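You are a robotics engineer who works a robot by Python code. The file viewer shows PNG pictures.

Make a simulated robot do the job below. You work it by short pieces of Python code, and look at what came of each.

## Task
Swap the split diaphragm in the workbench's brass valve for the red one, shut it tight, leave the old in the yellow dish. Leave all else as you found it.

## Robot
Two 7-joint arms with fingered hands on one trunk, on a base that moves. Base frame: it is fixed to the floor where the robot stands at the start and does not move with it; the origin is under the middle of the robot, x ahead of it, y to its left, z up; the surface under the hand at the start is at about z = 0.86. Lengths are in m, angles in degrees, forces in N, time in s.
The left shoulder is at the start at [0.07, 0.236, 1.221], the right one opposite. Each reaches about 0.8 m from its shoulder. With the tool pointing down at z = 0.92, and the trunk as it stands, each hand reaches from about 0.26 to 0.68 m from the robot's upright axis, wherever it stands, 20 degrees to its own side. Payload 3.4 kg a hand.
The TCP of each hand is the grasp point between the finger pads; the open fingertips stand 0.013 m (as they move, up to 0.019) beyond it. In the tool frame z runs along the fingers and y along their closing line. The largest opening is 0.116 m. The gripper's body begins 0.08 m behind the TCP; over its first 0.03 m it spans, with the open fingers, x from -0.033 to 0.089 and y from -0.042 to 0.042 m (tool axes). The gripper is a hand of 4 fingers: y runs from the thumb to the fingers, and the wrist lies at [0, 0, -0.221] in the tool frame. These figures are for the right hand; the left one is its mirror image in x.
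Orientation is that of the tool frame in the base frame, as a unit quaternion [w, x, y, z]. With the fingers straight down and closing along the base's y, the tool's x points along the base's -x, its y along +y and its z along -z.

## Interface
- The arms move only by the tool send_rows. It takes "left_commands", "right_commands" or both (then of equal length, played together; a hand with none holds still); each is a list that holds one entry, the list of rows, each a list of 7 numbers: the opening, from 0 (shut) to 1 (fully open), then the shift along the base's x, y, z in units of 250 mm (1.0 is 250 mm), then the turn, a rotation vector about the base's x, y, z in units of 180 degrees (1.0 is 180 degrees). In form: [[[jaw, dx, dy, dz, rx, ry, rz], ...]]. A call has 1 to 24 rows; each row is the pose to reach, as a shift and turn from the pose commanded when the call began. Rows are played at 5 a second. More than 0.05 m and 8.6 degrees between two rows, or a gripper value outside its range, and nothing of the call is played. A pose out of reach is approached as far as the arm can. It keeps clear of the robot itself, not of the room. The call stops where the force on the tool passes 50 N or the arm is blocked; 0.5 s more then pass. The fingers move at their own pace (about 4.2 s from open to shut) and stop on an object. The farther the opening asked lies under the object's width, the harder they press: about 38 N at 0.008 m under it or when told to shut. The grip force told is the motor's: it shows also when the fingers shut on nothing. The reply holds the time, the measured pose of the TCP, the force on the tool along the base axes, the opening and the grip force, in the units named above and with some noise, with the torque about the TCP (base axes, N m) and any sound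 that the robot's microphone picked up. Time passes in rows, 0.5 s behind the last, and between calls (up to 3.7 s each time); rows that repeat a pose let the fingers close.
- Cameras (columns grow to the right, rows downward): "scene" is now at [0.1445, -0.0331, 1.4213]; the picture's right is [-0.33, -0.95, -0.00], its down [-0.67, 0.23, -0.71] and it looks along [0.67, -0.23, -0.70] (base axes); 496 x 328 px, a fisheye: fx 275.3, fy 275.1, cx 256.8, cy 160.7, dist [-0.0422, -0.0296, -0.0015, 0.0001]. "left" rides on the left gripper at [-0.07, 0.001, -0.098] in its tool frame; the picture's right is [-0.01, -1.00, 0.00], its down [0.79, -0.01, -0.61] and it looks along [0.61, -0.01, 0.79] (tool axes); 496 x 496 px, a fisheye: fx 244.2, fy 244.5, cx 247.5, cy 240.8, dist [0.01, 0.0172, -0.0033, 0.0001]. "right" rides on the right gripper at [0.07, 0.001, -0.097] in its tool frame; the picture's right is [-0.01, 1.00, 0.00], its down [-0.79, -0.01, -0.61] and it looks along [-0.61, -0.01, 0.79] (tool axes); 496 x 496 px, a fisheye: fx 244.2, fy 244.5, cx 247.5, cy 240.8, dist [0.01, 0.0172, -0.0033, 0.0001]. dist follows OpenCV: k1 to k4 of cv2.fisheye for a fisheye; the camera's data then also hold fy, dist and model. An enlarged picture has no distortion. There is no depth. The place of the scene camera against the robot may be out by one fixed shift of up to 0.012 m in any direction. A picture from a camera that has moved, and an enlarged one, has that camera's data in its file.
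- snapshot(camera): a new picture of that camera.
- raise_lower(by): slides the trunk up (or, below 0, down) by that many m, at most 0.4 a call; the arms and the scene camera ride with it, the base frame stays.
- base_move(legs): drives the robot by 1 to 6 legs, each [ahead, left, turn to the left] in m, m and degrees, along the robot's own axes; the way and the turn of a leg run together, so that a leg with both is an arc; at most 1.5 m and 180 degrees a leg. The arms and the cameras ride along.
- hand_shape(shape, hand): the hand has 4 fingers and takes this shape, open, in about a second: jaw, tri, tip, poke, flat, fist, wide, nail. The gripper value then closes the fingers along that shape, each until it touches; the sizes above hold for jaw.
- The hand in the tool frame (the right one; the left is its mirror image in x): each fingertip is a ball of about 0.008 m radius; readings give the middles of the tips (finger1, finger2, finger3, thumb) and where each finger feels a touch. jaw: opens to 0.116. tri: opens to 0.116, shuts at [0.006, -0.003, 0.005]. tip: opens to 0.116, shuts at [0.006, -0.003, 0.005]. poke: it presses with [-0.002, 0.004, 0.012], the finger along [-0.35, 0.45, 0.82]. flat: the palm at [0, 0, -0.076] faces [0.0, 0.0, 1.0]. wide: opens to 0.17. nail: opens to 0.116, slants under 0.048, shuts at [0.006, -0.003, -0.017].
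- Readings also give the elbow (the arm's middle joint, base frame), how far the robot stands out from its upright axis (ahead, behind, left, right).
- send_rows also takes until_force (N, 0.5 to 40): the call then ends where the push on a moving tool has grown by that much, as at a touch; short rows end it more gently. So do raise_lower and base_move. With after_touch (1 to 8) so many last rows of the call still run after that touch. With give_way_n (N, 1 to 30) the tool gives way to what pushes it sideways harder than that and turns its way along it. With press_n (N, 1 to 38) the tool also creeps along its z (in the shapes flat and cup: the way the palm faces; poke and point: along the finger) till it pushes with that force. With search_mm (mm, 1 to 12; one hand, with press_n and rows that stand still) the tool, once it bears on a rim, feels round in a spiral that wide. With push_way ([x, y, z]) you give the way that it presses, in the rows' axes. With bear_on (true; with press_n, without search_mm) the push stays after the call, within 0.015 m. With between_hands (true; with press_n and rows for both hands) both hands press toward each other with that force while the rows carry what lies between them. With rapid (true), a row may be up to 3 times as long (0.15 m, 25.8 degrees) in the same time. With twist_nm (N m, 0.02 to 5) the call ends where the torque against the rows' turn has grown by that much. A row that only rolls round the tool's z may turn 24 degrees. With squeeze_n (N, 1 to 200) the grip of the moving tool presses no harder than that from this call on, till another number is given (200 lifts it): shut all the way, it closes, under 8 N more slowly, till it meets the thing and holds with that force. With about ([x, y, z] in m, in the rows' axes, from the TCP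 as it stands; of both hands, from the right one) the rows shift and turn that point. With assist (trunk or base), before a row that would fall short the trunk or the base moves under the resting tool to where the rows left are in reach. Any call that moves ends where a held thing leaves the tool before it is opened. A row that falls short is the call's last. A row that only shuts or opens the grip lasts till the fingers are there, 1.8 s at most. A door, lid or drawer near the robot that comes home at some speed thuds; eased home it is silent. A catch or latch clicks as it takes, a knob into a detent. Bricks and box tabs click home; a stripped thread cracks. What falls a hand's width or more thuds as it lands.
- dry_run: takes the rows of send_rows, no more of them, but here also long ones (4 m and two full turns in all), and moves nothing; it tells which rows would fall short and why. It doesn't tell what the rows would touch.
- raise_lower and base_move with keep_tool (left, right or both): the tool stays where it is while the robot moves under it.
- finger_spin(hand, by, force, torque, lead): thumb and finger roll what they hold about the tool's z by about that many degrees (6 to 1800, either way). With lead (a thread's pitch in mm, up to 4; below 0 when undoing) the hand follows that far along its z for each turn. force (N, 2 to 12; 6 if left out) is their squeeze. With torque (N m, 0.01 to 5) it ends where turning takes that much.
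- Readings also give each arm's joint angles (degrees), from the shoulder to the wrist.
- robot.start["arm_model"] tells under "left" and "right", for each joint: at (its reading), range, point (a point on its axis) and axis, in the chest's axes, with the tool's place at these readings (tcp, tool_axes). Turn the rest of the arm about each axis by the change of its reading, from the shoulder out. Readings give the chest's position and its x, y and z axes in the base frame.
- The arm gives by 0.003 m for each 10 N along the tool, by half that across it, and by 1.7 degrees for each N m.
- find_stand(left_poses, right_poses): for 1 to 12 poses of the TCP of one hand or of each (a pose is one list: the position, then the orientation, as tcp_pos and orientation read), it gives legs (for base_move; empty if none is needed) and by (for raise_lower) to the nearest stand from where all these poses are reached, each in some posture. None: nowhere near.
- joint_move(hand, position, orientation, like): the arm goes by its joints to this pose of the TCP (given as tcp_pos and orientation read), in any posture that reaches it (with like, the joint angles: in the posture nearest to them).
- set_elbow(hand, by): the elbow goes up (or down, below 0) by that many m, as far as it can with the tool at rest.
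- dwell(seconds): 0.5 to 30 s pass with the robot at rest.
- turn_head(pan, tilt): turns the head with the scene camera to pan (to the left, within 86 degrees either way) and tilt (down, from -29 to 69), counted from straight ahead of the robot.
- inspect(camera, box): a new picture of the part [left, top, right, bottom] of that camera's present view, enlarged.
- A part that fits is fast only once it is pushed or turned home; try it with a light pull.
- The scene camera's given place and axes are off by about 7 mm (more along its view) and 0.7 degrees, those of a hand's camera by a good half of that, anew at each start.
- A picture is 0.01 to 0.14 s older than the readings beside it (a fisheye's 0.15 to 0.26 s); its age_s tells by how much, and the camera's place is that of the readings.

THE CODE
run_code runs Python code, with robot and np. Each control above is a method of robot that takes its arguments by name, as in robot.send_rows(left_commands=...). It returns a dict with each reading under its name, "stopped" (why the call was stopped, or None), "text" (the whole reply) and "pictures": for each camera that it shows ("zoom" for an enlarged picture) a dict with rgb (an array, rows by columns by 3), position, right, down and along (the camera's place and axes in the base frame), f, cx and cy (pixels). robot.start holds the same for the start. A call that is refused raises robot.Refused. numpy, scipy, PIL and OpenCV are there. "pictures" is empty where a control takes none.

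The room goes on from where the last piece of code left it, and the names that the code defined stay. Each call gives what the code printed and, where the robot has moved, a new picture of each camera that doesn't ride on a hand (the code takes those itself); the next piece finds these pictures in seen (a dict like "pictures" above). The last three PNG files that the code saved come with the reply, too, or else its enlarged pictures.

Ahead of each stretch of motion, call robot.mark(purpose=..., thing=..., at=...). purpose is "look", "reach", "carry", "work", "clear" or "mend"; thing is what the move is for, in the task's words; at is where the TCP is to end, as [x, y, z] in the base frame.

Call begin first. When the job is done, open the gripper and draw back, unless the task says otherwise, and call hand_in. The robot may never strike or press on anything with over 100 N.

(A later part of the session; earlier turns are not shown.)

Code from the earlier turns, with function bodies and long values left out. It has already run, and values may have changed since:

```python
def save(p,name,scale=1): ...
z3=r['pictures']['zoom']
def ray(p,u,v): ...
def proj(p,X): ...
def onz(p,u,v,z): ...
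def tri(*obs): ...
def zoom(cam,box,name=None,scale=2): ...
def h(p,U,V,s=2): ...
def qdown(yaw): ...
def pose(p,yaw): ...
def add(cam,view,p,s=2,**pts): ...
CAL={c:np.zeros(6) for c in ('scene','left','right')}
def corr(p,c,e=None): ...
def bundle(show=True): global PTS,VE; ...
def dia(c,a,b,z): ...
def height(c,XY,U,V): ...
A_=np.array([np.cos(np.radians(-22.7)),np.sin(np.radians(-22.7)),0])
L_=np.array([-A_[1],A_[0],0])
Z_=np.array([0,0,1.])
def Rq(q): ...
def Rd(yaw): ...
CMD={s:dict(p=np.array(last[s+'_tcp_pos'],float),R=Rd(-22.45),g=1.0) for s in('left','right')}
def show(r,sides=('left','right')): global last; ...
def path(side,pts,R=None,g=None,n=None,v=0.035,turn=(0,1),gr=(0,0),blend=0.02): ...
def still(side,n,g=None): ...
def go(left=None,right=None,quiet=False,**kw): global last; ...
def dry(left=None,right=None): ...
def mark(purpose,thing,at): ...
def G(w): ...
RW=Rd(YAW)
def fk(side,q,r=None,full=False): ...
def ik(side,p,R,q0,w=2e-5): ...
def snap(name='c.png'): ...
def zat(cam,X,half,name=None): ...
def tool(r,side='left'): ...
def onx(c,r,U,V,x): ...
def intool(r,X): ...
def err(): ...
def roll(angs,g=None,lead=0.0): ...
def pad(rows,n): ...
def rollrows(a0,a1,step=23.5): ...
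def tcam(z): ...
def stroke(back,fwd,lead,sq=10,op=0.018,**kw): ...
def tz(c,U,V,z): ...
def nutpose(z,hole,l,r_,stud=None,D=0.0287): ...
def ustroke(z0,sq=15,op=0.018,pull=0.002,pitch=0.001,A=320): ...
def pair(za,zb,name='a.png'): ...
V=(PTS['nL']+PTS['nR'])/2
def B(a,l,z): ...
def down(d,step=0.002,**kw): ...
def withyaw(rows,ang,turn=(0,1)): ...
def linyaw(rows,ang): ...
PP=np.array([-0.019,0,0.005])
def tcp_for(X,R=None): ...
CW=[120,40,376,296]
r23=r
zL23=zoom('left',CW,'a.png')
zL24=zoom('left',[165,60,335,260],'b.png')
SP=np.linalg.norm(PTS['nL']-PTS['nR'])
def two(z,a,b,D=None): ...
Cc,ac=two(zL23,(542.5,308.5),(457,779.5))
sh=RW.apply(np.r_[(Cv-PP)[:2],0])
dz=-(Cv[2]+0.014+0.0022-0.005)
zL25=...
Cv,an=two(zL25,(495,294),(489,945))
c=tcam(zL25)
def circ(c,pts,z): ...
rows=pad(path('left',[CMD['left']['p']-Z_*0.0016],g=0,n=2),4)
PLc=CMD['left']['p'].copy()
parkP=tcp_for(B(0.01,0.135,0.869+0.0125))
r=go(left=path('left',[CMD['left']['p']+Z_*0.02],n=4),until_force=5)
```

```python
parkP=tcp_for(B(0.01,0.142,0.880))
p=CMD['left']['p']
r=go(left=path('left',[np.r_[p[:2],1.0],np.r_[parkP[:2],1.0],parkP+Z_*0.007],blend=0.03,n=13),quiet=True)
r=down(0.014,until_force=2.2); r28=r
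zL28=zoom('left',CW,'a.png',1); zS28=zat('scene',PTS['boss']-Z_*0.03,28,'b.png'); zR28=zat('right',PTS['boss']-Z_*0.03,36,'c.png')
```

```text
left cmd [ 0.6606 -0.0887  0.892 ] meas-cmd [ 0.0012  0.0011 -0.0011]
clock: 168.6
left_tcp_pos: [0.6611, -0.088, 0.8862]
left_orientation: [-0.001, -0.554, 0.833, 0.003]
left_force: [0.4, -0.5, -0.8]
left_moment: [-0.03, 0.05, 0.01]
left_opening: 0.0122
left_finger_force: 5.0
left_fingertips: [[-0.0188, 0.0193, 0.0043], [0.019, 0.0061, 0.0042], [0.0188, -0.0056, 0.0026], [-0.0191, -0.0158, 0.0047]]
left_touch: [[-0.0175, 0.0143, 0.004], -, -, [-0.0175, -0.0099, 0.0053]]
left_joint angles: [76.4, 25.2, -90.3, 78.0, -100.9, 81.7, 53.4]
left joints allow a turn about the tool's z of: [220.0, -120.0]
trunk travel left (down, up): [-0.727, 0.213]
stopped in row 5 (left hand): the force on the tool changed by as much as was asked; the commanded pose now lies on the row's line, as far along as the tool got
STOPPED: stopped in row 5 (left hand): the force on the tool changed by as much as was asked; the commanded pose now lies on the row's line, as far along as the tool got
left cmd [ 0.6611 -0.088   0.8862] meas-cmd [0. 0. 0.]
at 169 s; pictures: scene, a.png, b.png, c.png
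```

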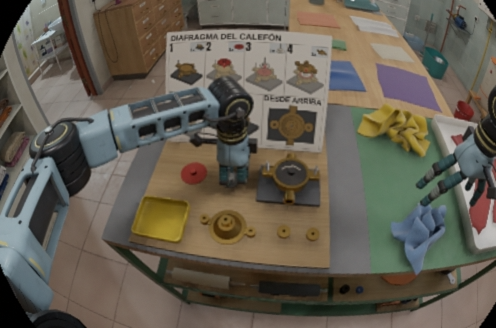

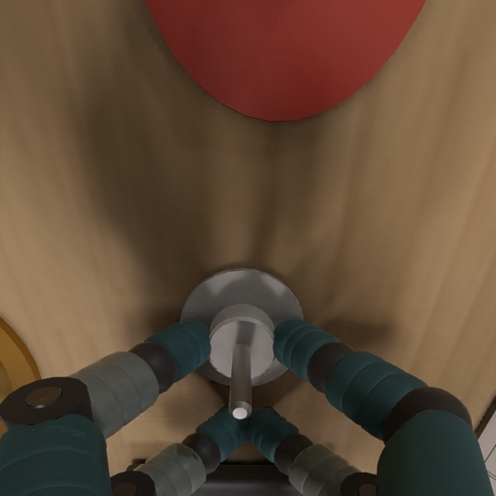

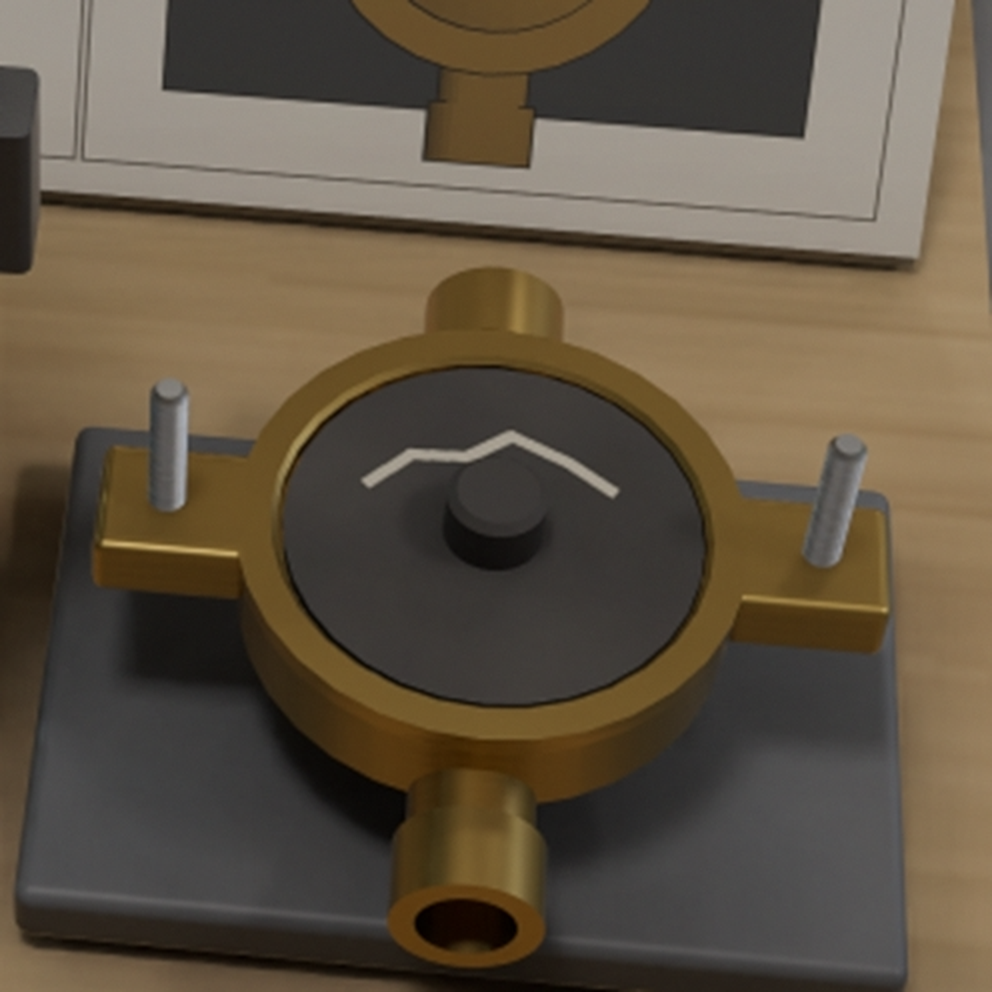

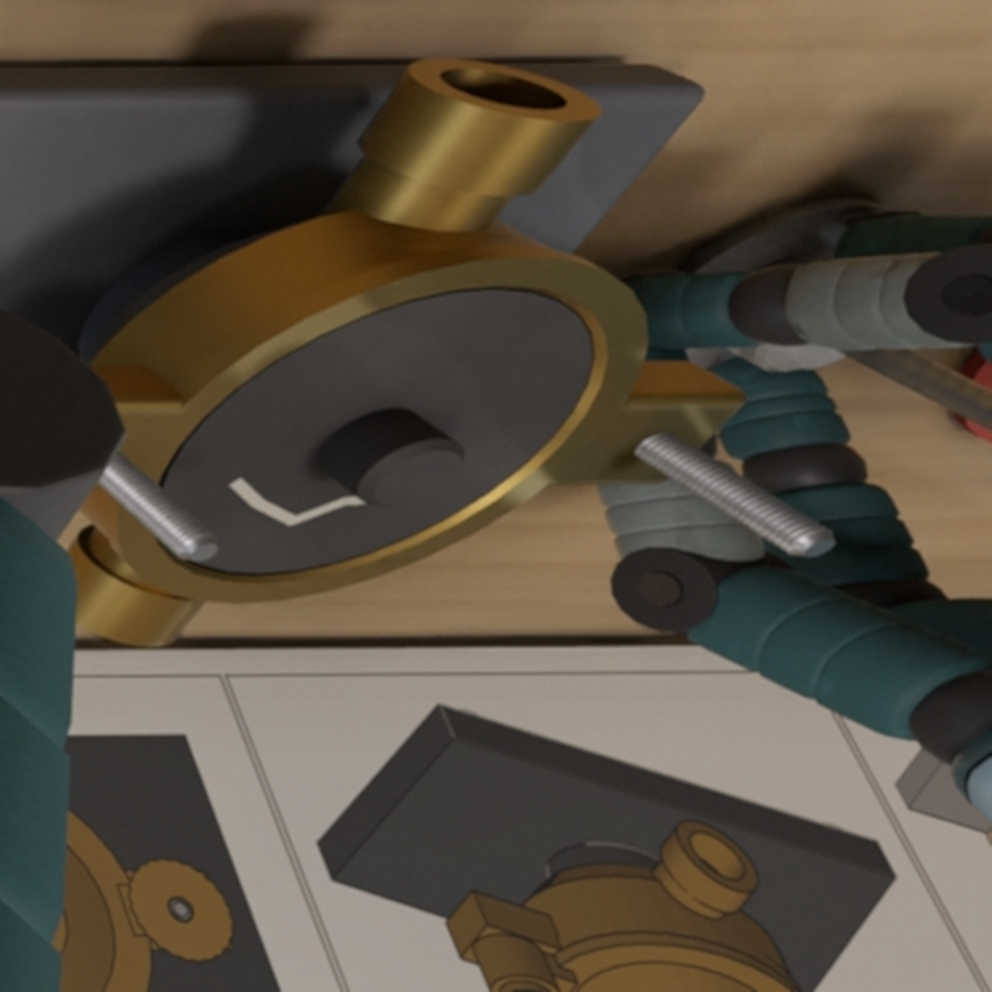

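```python
p=CMD['left']['p']; PLpark=p.copy()
mark('clear','pin plate of the brass valve',p+Z_*0.045)
rows=[[G(0.036),0,0,-0.001/0.25,0,0,0]]*5+[[G(0.036),0,0,d/0.25,0,0,0] for d in (0.006,0.022,0.045)]
r=go(left=rows,quiet=True); r29=r; zL29=zoom('left',CW,'a.png',1)
tgt=np.r_[PLc[:2]-A_[:2]*0.0004,0.944]
mark('reach','split diaphragm',tgt)
p=CMD['left']['p']
r=go(left=path('left',[np.r_[p[:2],0.995],np.r_[tgt[:2],0.995],tgt+Z_*0.012],blend=0.03,n=10,g=G(0.028)),quiet=True); r30=r
zL30=zoom('left',CW,'b.png')
```

```text
left cmd [ 0.6611 -0.088   0.9312] meas-cmd [-0.0013  0.0005  0.0003]
left cmd [ 0.5974 -0.2162  0.956 ] meas-cmd [0.0002 0.0013 0.0003]
at 173 s; pictures: scene, a.png, b.png
```

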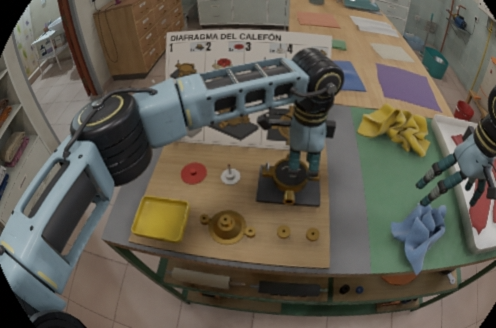

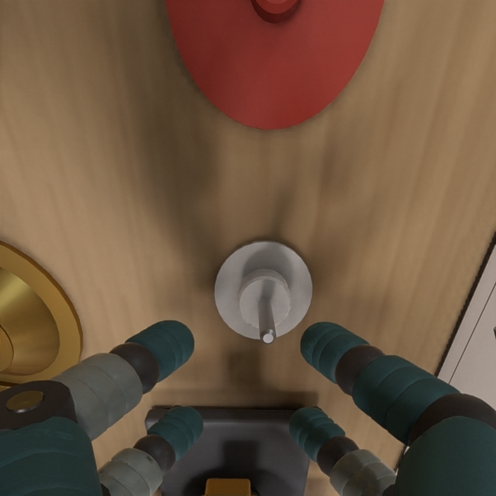

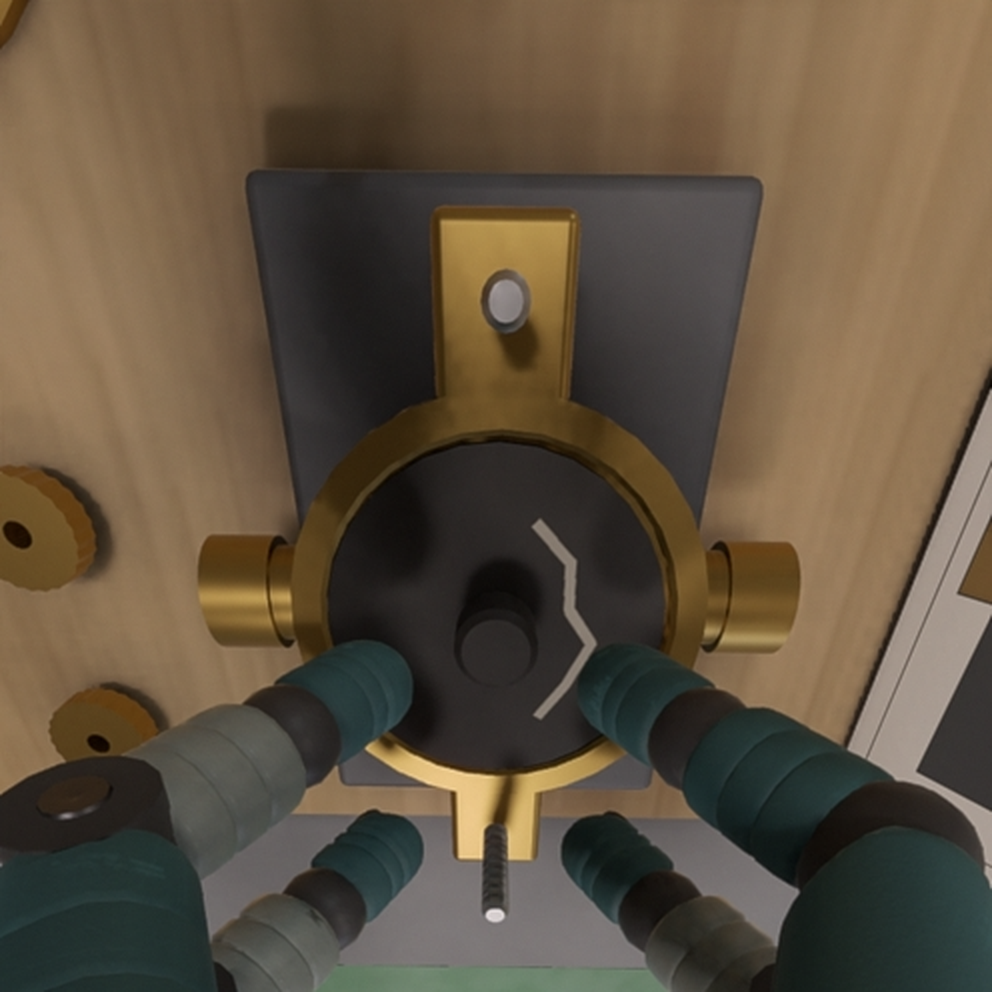

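```python
Cv,an=two(zL30,(505.5,300),(495.5,914.5)); Kn=tz(tcam(zL30),496,651,Cv[2]+0.019); print(Cv,an,'knob',Kn)
sh=RW.apply(np.r_[(Kn-PP)[:2],0]); dz=-(Cv[2]+0.0284-0.0140); print(sh,dz)
t=CMD['left']['p']+np.clip(sh,-0.0015,0.0015)+Z_*dz
r=go(left=path('left',[t+Z_*0.005,t],n=5,blend=0.003),until_force=2.5)
r=go(left=still('left',1,0),squeeze_n=9); r31=r; DIc=CMD['left']['p'].copy(); zL31=zoom('left',CW,'a.png')
dish=np.mean([onz(corr(z3,CAL['scene']),*uv,0.884) for uv in [(80,362),(272,382),(318,243),(145,236)]],axis=0); print('dish',dish,[( (onz(corr(z3,CAL['scene']),*uv,0.884)-V)@A_,(onz(corr(z3,CAL['scene']),*uv,0.884)-V)@L_) for uv in [(80,362),(272,382),(318,243),(145,236)]])
mark('carry','split diaphragm',tcp_for(dish))
r=go(left=path('left',[CMD['left']['p']+Z_*0.02],n=4),until_force=8); r32=r
zL32=zoom('left',CW,'b.png'); zS32=zat('scene',dish,42,'c.png')
```

```text
[-0.0189 -0.001  -0.0014] -0.24512297931512947 knob [-0.0185 -0.0006  0.0176]
[ 0.0004 -0.0007  0.    ] -0.01296620352664069
clock: 174.8
left_tcp_pos: [0.5963, -0.2155, 0.9438]
left_orientation: [-0.001, -0.554, 0.833, 0.003]
left_force: [0.4, 0.5, -0.5]
left_moment: [-0.01, -0.01, -0.01]
left_opening: 0.0282
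left_finger_force: 0.0
left_fingertips: [[-0.0187, 0.0224, 0.0051], [0.0195, 0.0217, 0.004], [0.0189, -0.0226, 0.0042], [-0.0185, -0.0217, 0.005]]
left_joint angles: [82.0, 0.6, -88.4, 61.4, -97.7, 87.6, 60.7]
left joints allow a turn about the tool's z of: [230.0, -110.0]
trunk travel left (down, up): [-0.727, 0.213]
STOPPED: None
left cmd [ 0.5978 -0.2169  0.943 ] meas-cmd [-0.0015  0.0014  0.0008]
clock: 177.2
left_tcp_pos: [0.5963, -0.2155, 0.9437]
left_orientation: [-0.001, -0.554, 0.833, 0.003]
left_force: [-0.3, 0.2, 0.3]
left_mean force: [-0.07, 0.01, -0.06]
left_moment: [-0.03, 0.0, -0.01]
left_opening: 0.009
left_finger_force: 8.8
left_fingertips: [[-0.0189, 0.0146, 0.0037], [0.0192, 0.0055, 0.0037], [0.019, -0.0045, 0.0033], [-0.0174, -0.0115, 0.0047]]
left_touch: [[-0.0198, 0.0085, 0.0046], -, -, [-0.0198, -0.0075, 0.0056]]
left_joint angles: [82.0, 0.6, -88.4, 61.5, -97.7, 87.6, 60.7]
left joints allow a turn about the tool's z of: [230.0, -110.0]
trunk travel left (down, up): [-0.727, 0.213]
STOPPED: None
left cmd [ 0.5978 -0.2169  0.943 ] meas-cmd [-0.0015  0.0014  0.0007]
dish [0.6007 0.1067 0.884 ] [(np.float64(-0.16873791900848384), np.float64(0.3398797748570763)), (np.float64(-0.17455028290977107), np.float64(0.21834179181831298)), (np.float64(-0.06897260362262023), np.float64(0.22158545142162187)), (np.float64(-0.07051416183315011), np.float64(0.34064067078695154))]
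clock: 178.6
left_tcp_pos: [0.597, -0.2158, 0.962]
left_orientation: [-0.001, -0.554, 0.833, 0.003]
left_force: [-0.4, -0.2, -0.8]
left_moment: [0.03, -0.04, -0.01]
left_opening: 0.0085
left_finger_force: 9.0
left_fingertips: [[-0.0189, 0.0146, 0.0037], [0.0192, 0.0055, 0.0037], [0.0191, -0.0055, 0.0039], [-0.0174, -0.0115, 0.0047]]
left_touch: [[-0.0204, 0.0089, 0.0047], -, -, [-0.0189, -0.0074, 0.0048]]
left_joint angles: [83.8, 0.9, -87.4, 62.4, -96.7, 89.5, 61.1]
left joints allow a turn about the tool's z of: [230.0, -110.0]
trunk travel left (down, up): [-0.727, 0.213]
STOPPED: None
left cmd [ 0.5978 -0.2169  0.963 ] meas-cmd [-0.0008  0.0011 -0.001 ]
at 179 s; pictures: scene, a.png, b.png, c.png
```

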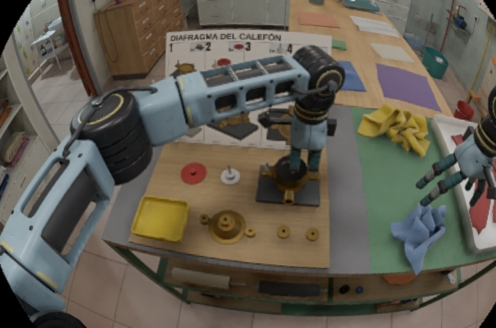

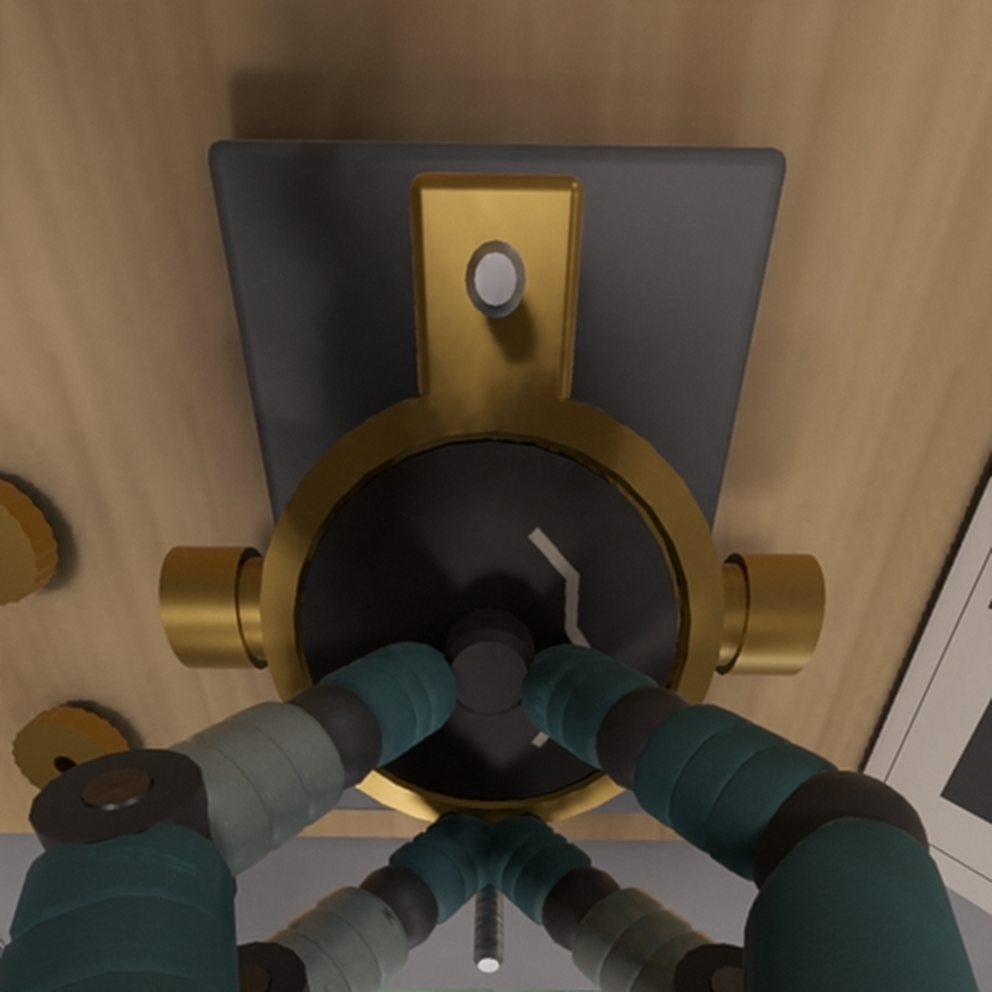

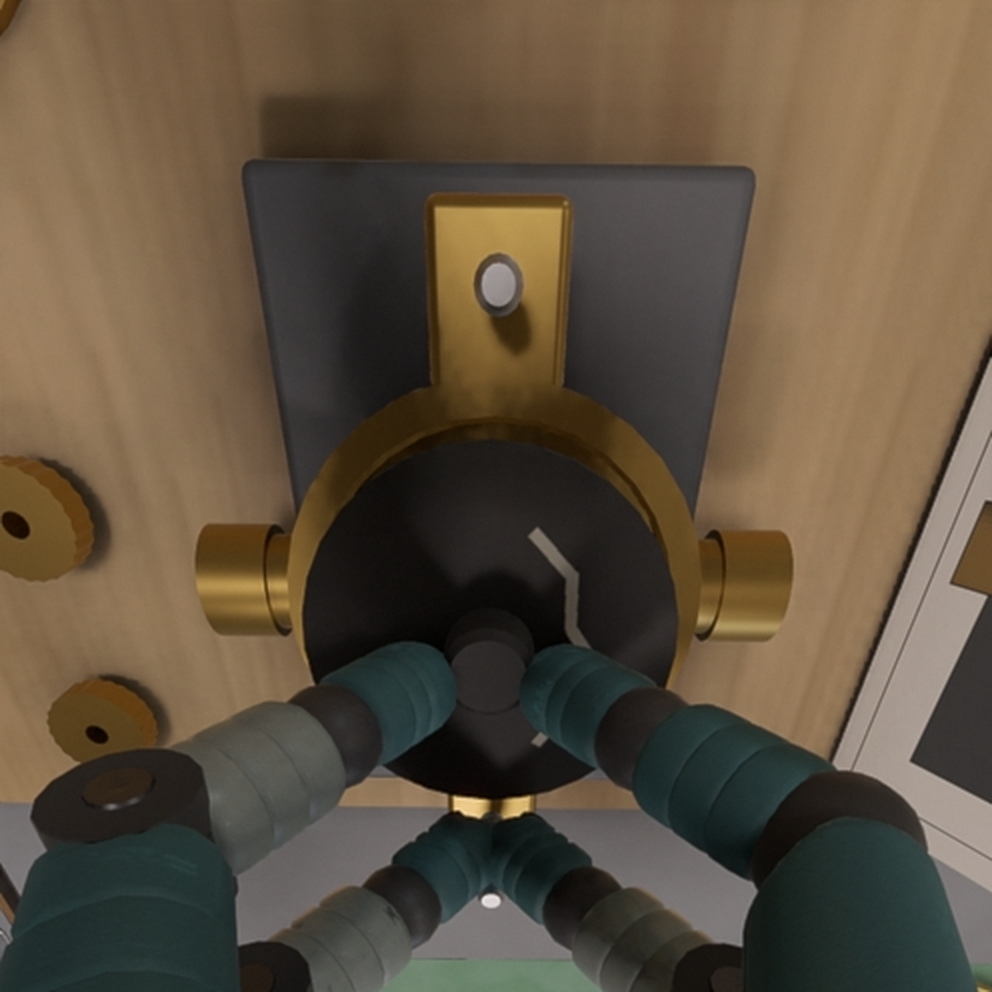

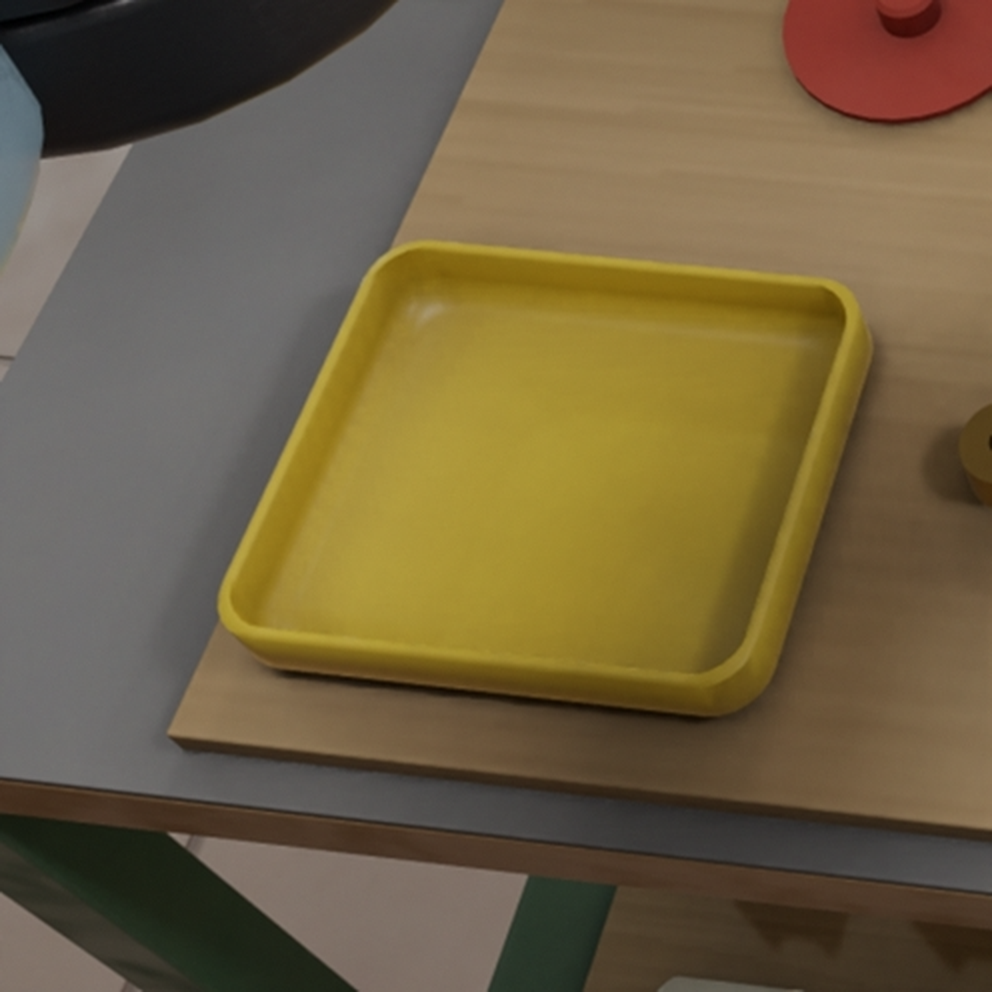

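```python
c=corr(zS32,CAL['scene']); K=np.array([onz(*h(c,*uv),0.884) for uv in [(208,632),(752,683),(862,279),(385,238)]]); print([(round((k-V)@A_,3),round((k-V)@L_,3)) for k in K])
dc=K.mean(0)+L_*0.007; tD=tcp_for(np.r_[dc[:2],0.884]); print(tD)
mark('carry','split diaphragm',tD)
p=CMD['left']['p']
rows=path('left',[np.r_[p[:2],1.005],np.r_[tD[:2],1.0],tD+Z_*0.01],blend=0.03,n=16); dry(left=rows)
r=go(left=rows,quiet=True); r33=r
L33=snap('a.png'); zS33=zat('scene',PTS['boss']-Z_*0.03,28,'b.png')
```

```text
[(np.float64(-0.173), np.float64(0.341)), (np.float64(-0.171), np.float64(0.219)), (np.float64(-0.07), np.float64(0.223)), (np.float64(-0.071), np.float64(0.342))]
[0.5961 0.0969 0.889 ]
every row is in reach
left fingertips at the last pose, as now bent (base frame): [[0.59, 0.12, 0.895], [0.583, 0.082, 0.895], [0.593, 0.078, 0.894], [0.614, 0.109, 0.894]]
left cmd [0.5961 0.0969 0.899 ] meas-cmd [-0.0004  0.0009 -0.0003]
at 183 s; pictures: scene, a.png, b.png
```

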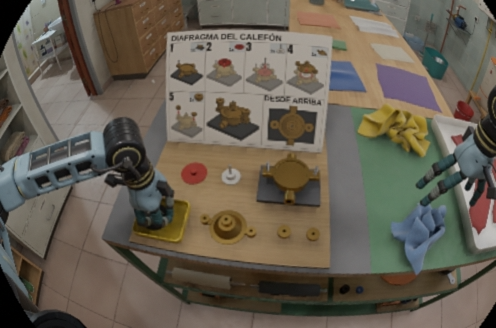

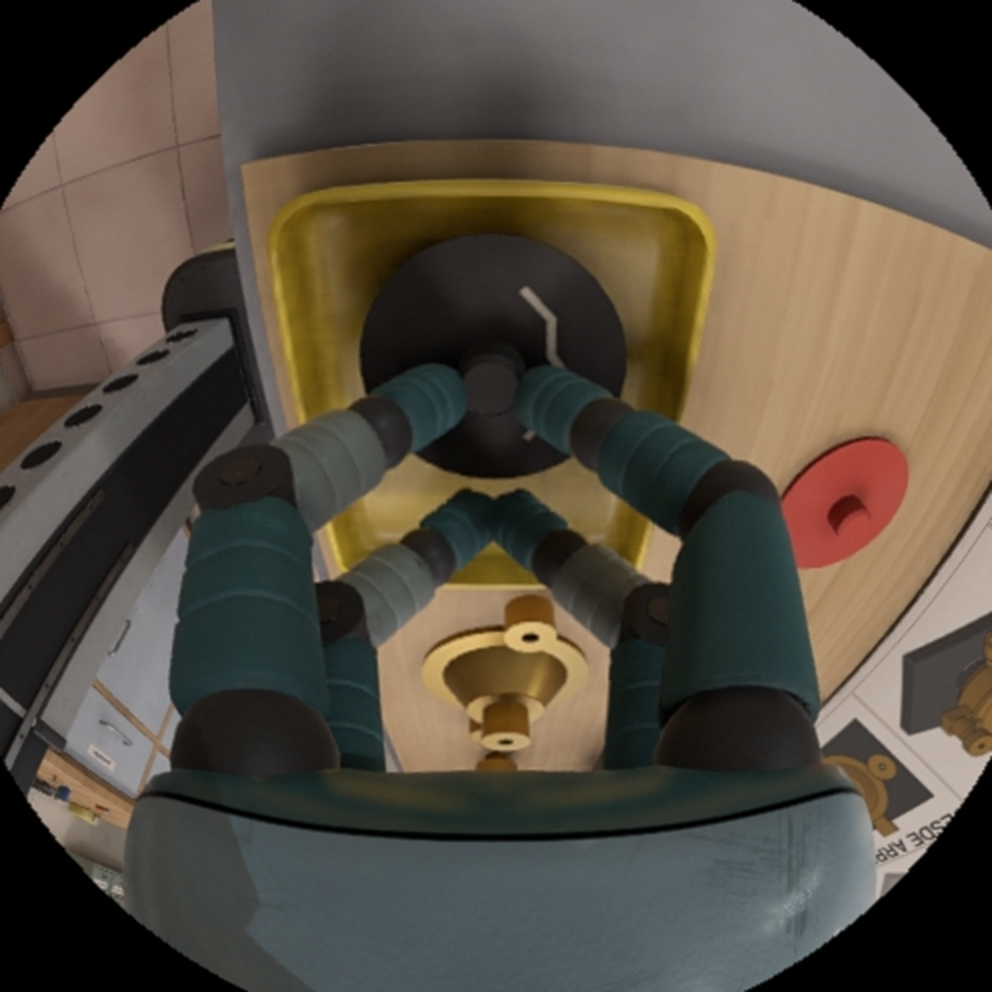

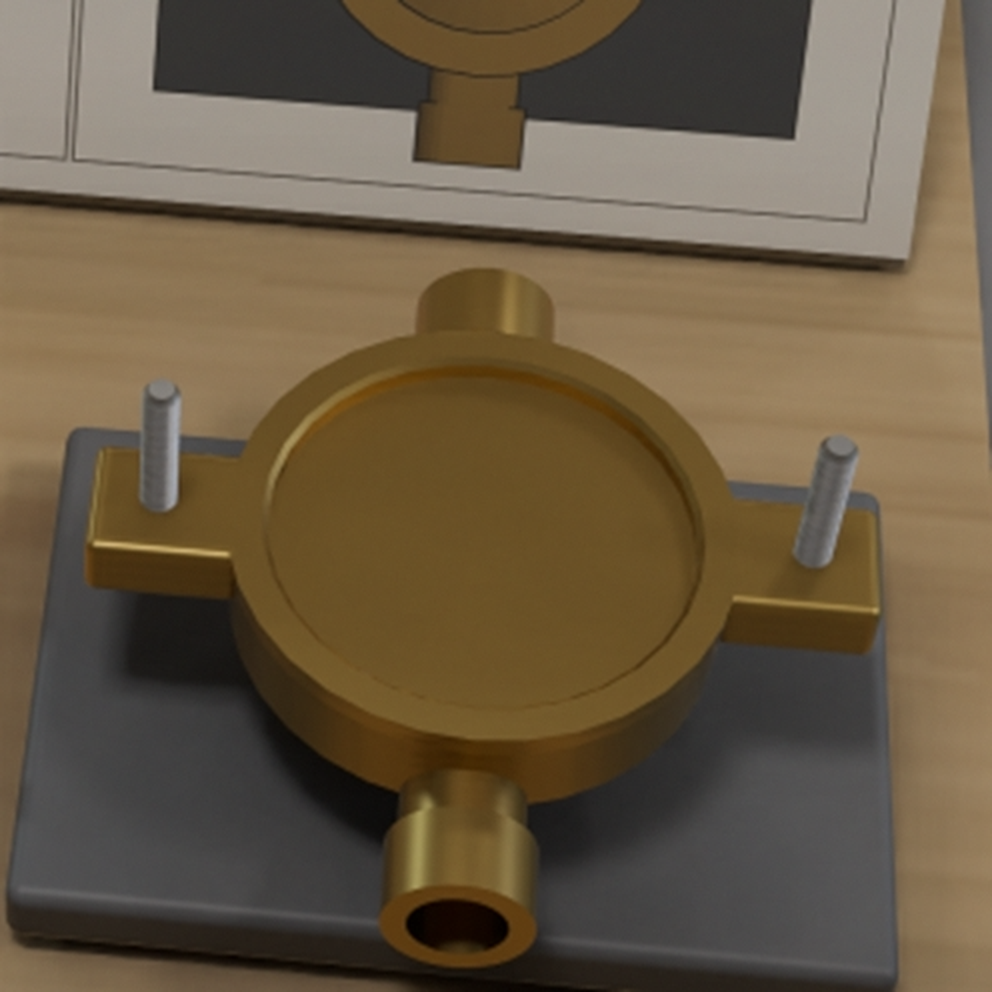

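```python
r=down(0.016,until_force=2.2)
p=CMD['left']['p']
mark('clear','split diaphragm',p+Z_*0.03)
rows=[[G(0.028),0,0,0,0,0,0]]+[[G(0.028),0,0,d/0.25,0,0,0] for d in (0.005,0.016,0.03)]
r=go(left=rows,quiet=True); zL34=zoom('left',CW,'a.png',1)
tgt=tcp_for(np.r_[PTS['red'][:2],0.8815])-np.array([0,0.0008,0])
mark('reach','red diaphragm',tgt)
p=CMD['left']['p']
r=go(left=path('left',[np.r_[p[:2],0.935],np.r_[tgt[:2],0.935],tgt+Z_*0.013],blend=0.03,n=8),quiet=True); r35=r
zL35=zoom('left',CW,'b.png')
```

```text
clock: 184.6
left_tcp_pos: [0.597, 0.0974, 0.89]
left_orientation: [-0.001, -0.554, 0.833, 0.003]
left_force: [0.6, -0.3, 1.9]
left_moment: [0.01, 0.02, 0.0]
left_opening: 0.0085
left_finger_force: 9.0
left_fingertips: [[-0.0189, 0.0146, 0.0037], [0.0192, 0.0055, 0.0037], [0.0191, -0.0055, 0.0039], [-0.0174, -0.0115, 0.0047]]
left_touch: [[-0.0196, 0.0089, 0.0045], -, -, [-0.0185, -0.0072, 0.0054]]
left_joint angles: [71.5, 65.9, -90.0, 119.5, -105.0, 79.4, 54.8]
left joints allow a turn about the tool's z of: [220.0, -120.0]
trunk travel left (down, up): [-0.728, 0.212]
stopped in row 7 (left hand): the force on the tool changed by as much as was asked; the commanded pose now lies on the row's line, as far along as the tool got
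STOPPED: stopped in row 7 (left hand): the force on the tool changed by as much as was asked; the commanded pose now lies on the row's line, as far along as the tool got
left cmd [0.597  0.0974 0.89  ] meas-cmd [0. 0. 0.]
left cmd [0.597  0.0974 0.92  ] meas-cmd [-0.0021 -0.0004 -0.0002]
left cmd [ 0.7027 -0.005   0.8995] meas-cmd [-0.0016  0.0006  0.0011]
at 189 s; pictures: scene, a.png, b.png
```

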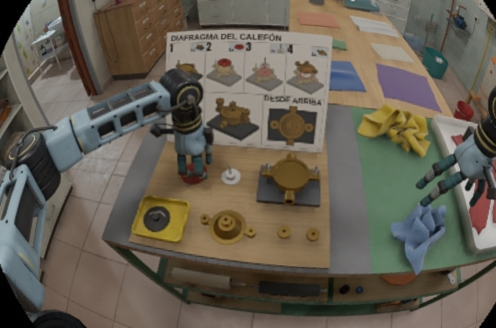

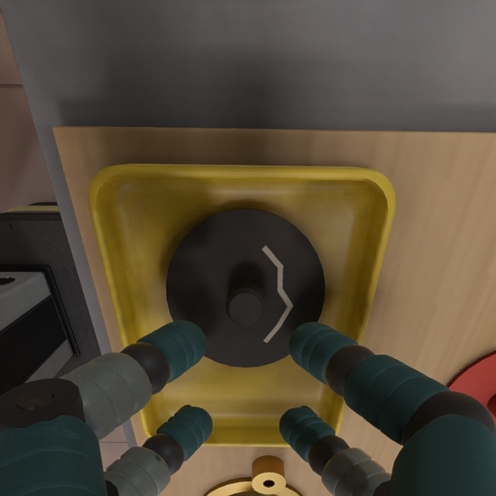

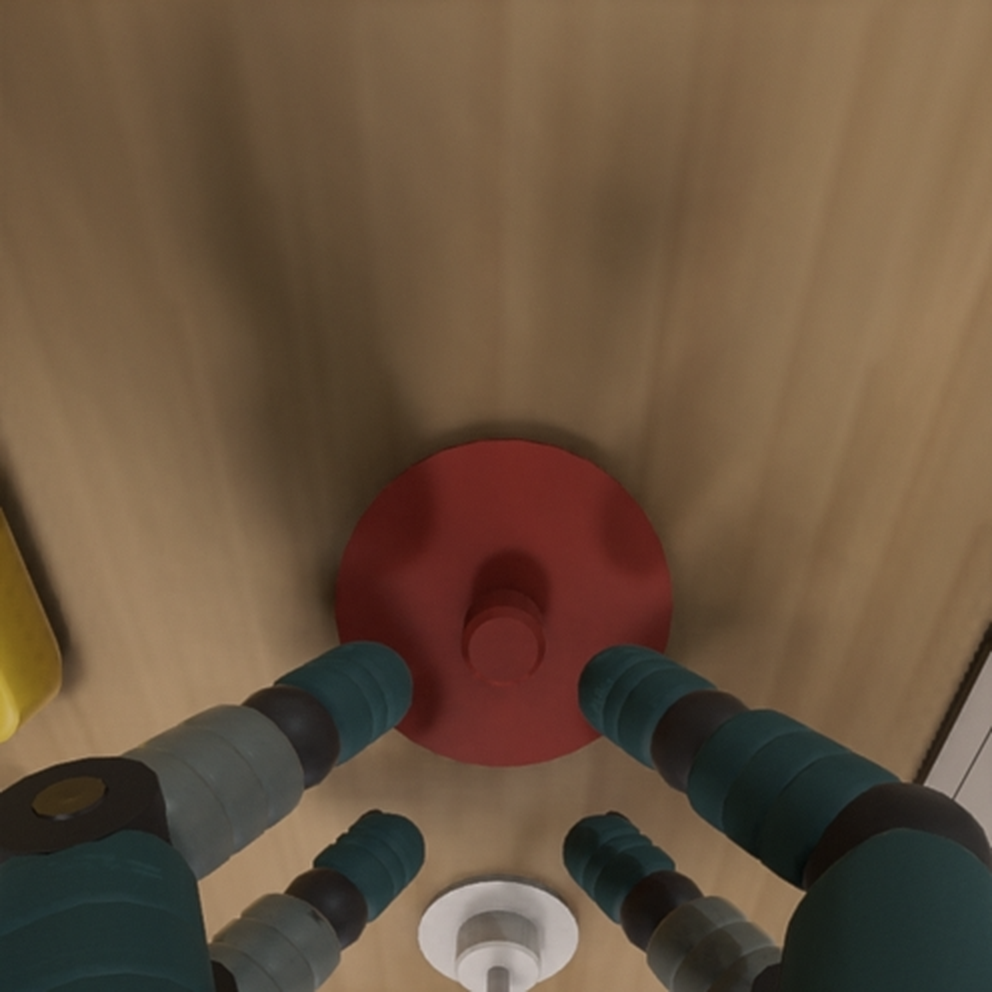

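```python
c=tcam(zL35)
def fitdisc(c,pts,D):
    C,d=circ(c,pts,0.0); z=c['position'][2]+(0-c['position'][2])*D/d; C,d=circ(c,pts,z); return np.r_[C,z]
Rr=fitdisc(c,[(505,439),(336,600),(673,600),(503,767),(385,486),(625,487),(420,745),(585,746)],0.0686); print('red disc',Rr)
print('black disc then',fitdisc(tcam(zL30),[(497,443),(328,600),(665,604),(497,770)],0.0686))
Kn=tz(c,503,649,Rr[2]-0.0105); print(Kn)
sh=RW.apply(np.r_[(Kn-PP)[:2],0]); dz=-(Rr[2]-0.0152); print(sh,dz)
if abs(dz+0.0135)<0.002 and np.linalg.norm(sh)<0.004:
    t=CMD['left']['p']+sh+Z_*dz
    r=go(left=path('left',[t+Z_*0.005,t],n=5,blend=0.003),until_force=2.5,quiet=True)
    r=go(left=still('left',1,0),squeeze_n=9); r36=r; zL36=zoom('left',CW,'a.png')
    mark('carry','red diaphragm',DIc)
    r=go(left=path('left',[CMD['left']['p']+Z_*0.025],n=3),quiet=True); r37=r; zL37=zoom('left',CW,'b.png')
```

```text
red disc [-0.0181 -0.0024  0.0296]
black disc then [-0.0174 -0.0008  0.0293]
[-0.0183 -0.002   0.0191]
[ 0.0016 -0.0015  0.    ] -0.014445853939156294
left cmd [ 0.7043 -0.0065  0.8851] meas-cmd [-0.0013 -0.001   0.    ]
clock: 190.8
left_tcp_pos: [0.7031, -0.0072, 0.8851]
left_orientation: [0.0, -0.554, 0.832, 0.004]
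left_force: [0.7, -0.1, 1.2]
left_mean force: [-0.02, -0.21, 0.43]
left_moment: [0.04, 0.0, 0.01]
left_opening: 0.0198
left_finger_force: 9.2
left_fingertips: [[-0.0186, 0.0127, 0.0016], [0.0184, 0.0061, 0.0006], [0.0187, -0.0072, -0.0002], [-0.0184, -0.015, 0.0024]]
left_touch: [[-0.0188, 0.006, 0.0036], -, -, [-0.0199, -0.0085, 0.0033]]
left_joint angles: [73.7, 37.5, -86.2, 80.9, -101.9, 82.0, 43.6]
left joints allow a turn about the tool's z of: [210.0, -130.0]
trunk travel left (down, up): [-0.728, 0.212]
stopped in row 1 (left hand): the held thing left the tool; the commanded pose is now the measured one
STOPPED: stopped in row 1 (left hand): the held thing left the tool; the commanded pose is now the measured one
left cmd [ 0.7031 -0.0072  0.8851] meas-cmd [0. 0. 0.]
clock: 191.9
left_tcp_pos: [0.7023, -0.0058, 0.9113]
left_orientation: [0.001, -0.554, 0.832, 0.003]
left_force: [-0.4, 0.5, -0.8]
left_moment: [0.0, 0.02, 0.0]
left_opening: 0.0028
left_finger_force: 0.1
left_fingertips: [[-0.0193, 0.0069, 0.0044], [0.0192, 0.0072, 0.0037], [0.0192, -0.0081, 0.0031], [-0.0181, -0.0091, 0.0044]]
left_joint angles: [75.7, 38.5, -85.1, 83.0, -100.6, 84.8, 44.3]
left joints allow a turn about the tool's z of: [210.0, -130.0]
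trunk travel left (down, up): [-0.728, 0.212]
stopped in row 3 (left hand): the held thing left the tool; the commanded pose is now the measured one
STOPPED: stopped in row 3 (left hand): the held thing left the tool; the commanded pose is now the measured one
left cmd [ 0.7023 -0.0058  0.9113] meas-cmd [0. 0. 0.]
at 192 s; pictures: scene, a.png, b.png
```

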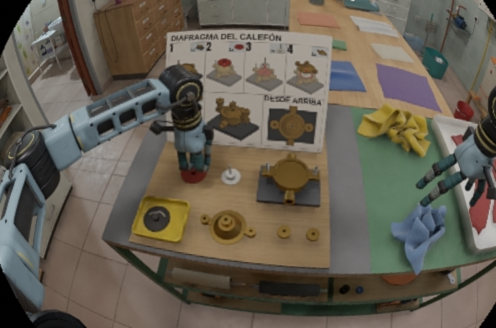

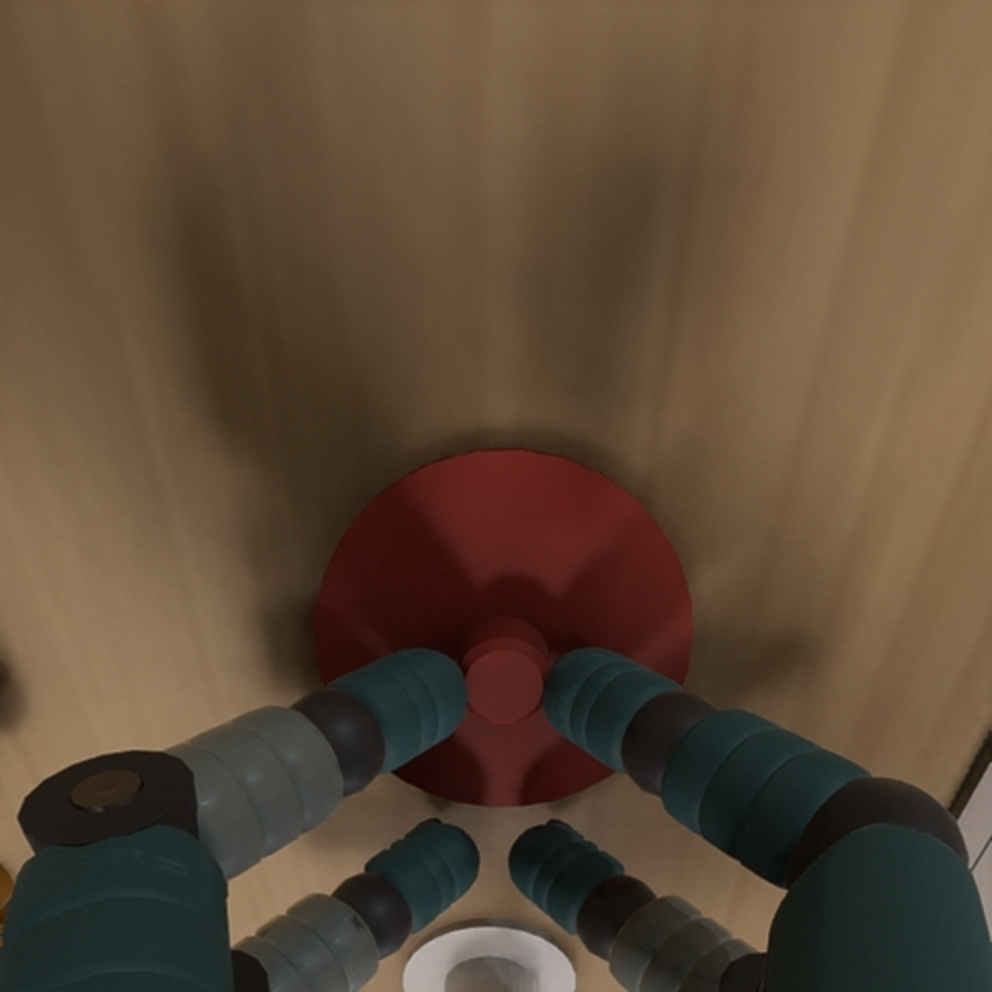

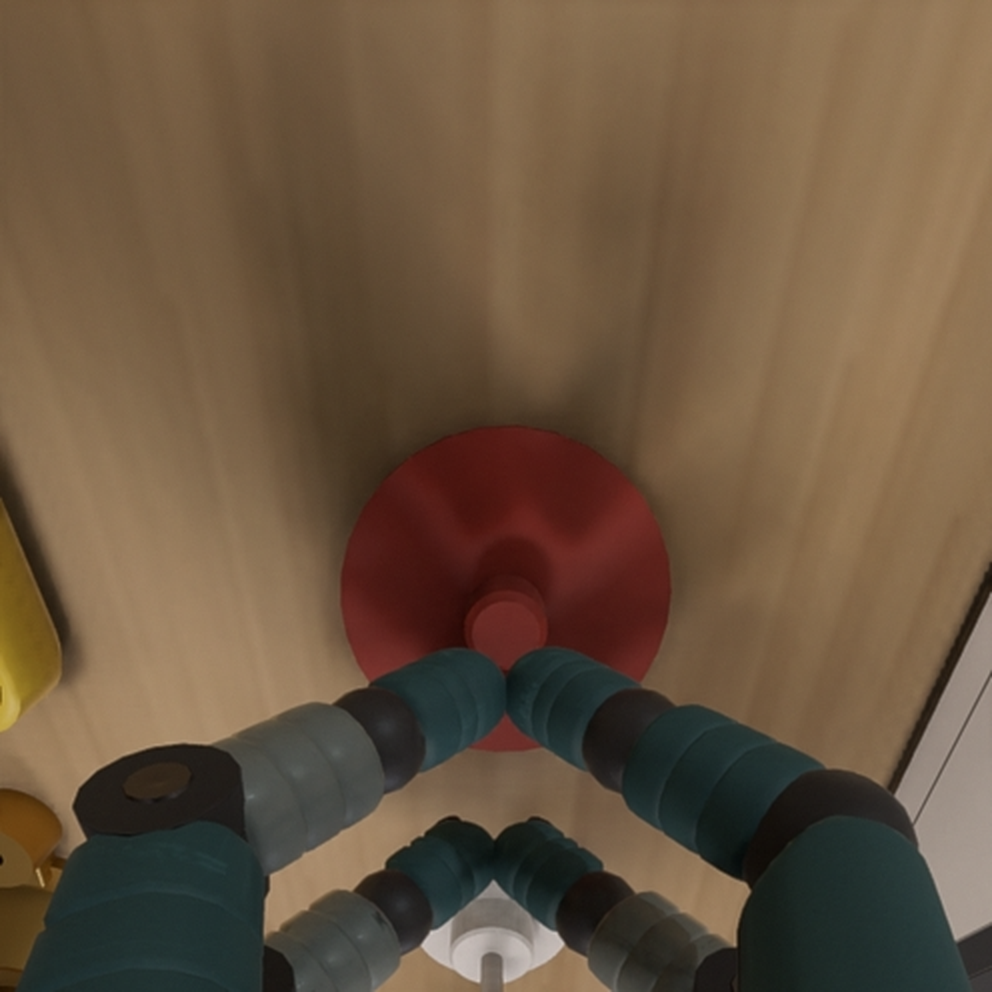

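```python
print([l for l in r37['text'].split('\n') if not l.startswith(('left_','right_','chest'))])
zL38=zoom('left',CW,'a.png'); zS38=zat('scene',PTS['red'],24,'b.png')
```

```text
['clock: 191.9', "left joints allow a turn about the tool's z of: [210.0, -130.0]", 'trunk travel left (down, up): [-0.728, 0.212]', 'robot x, y, heading: [0.1326, 0.0165, -22.5]', 'stands out: [0.583, 0.263, 0.451, 0.556]', 'head pan, tilt: [6.0, 50.1]', 'stopped in row 3 (left hand): the held thing left the tool; the commanded pose is now the measured one']
at 192 s; pictures: a.png, b.png
```

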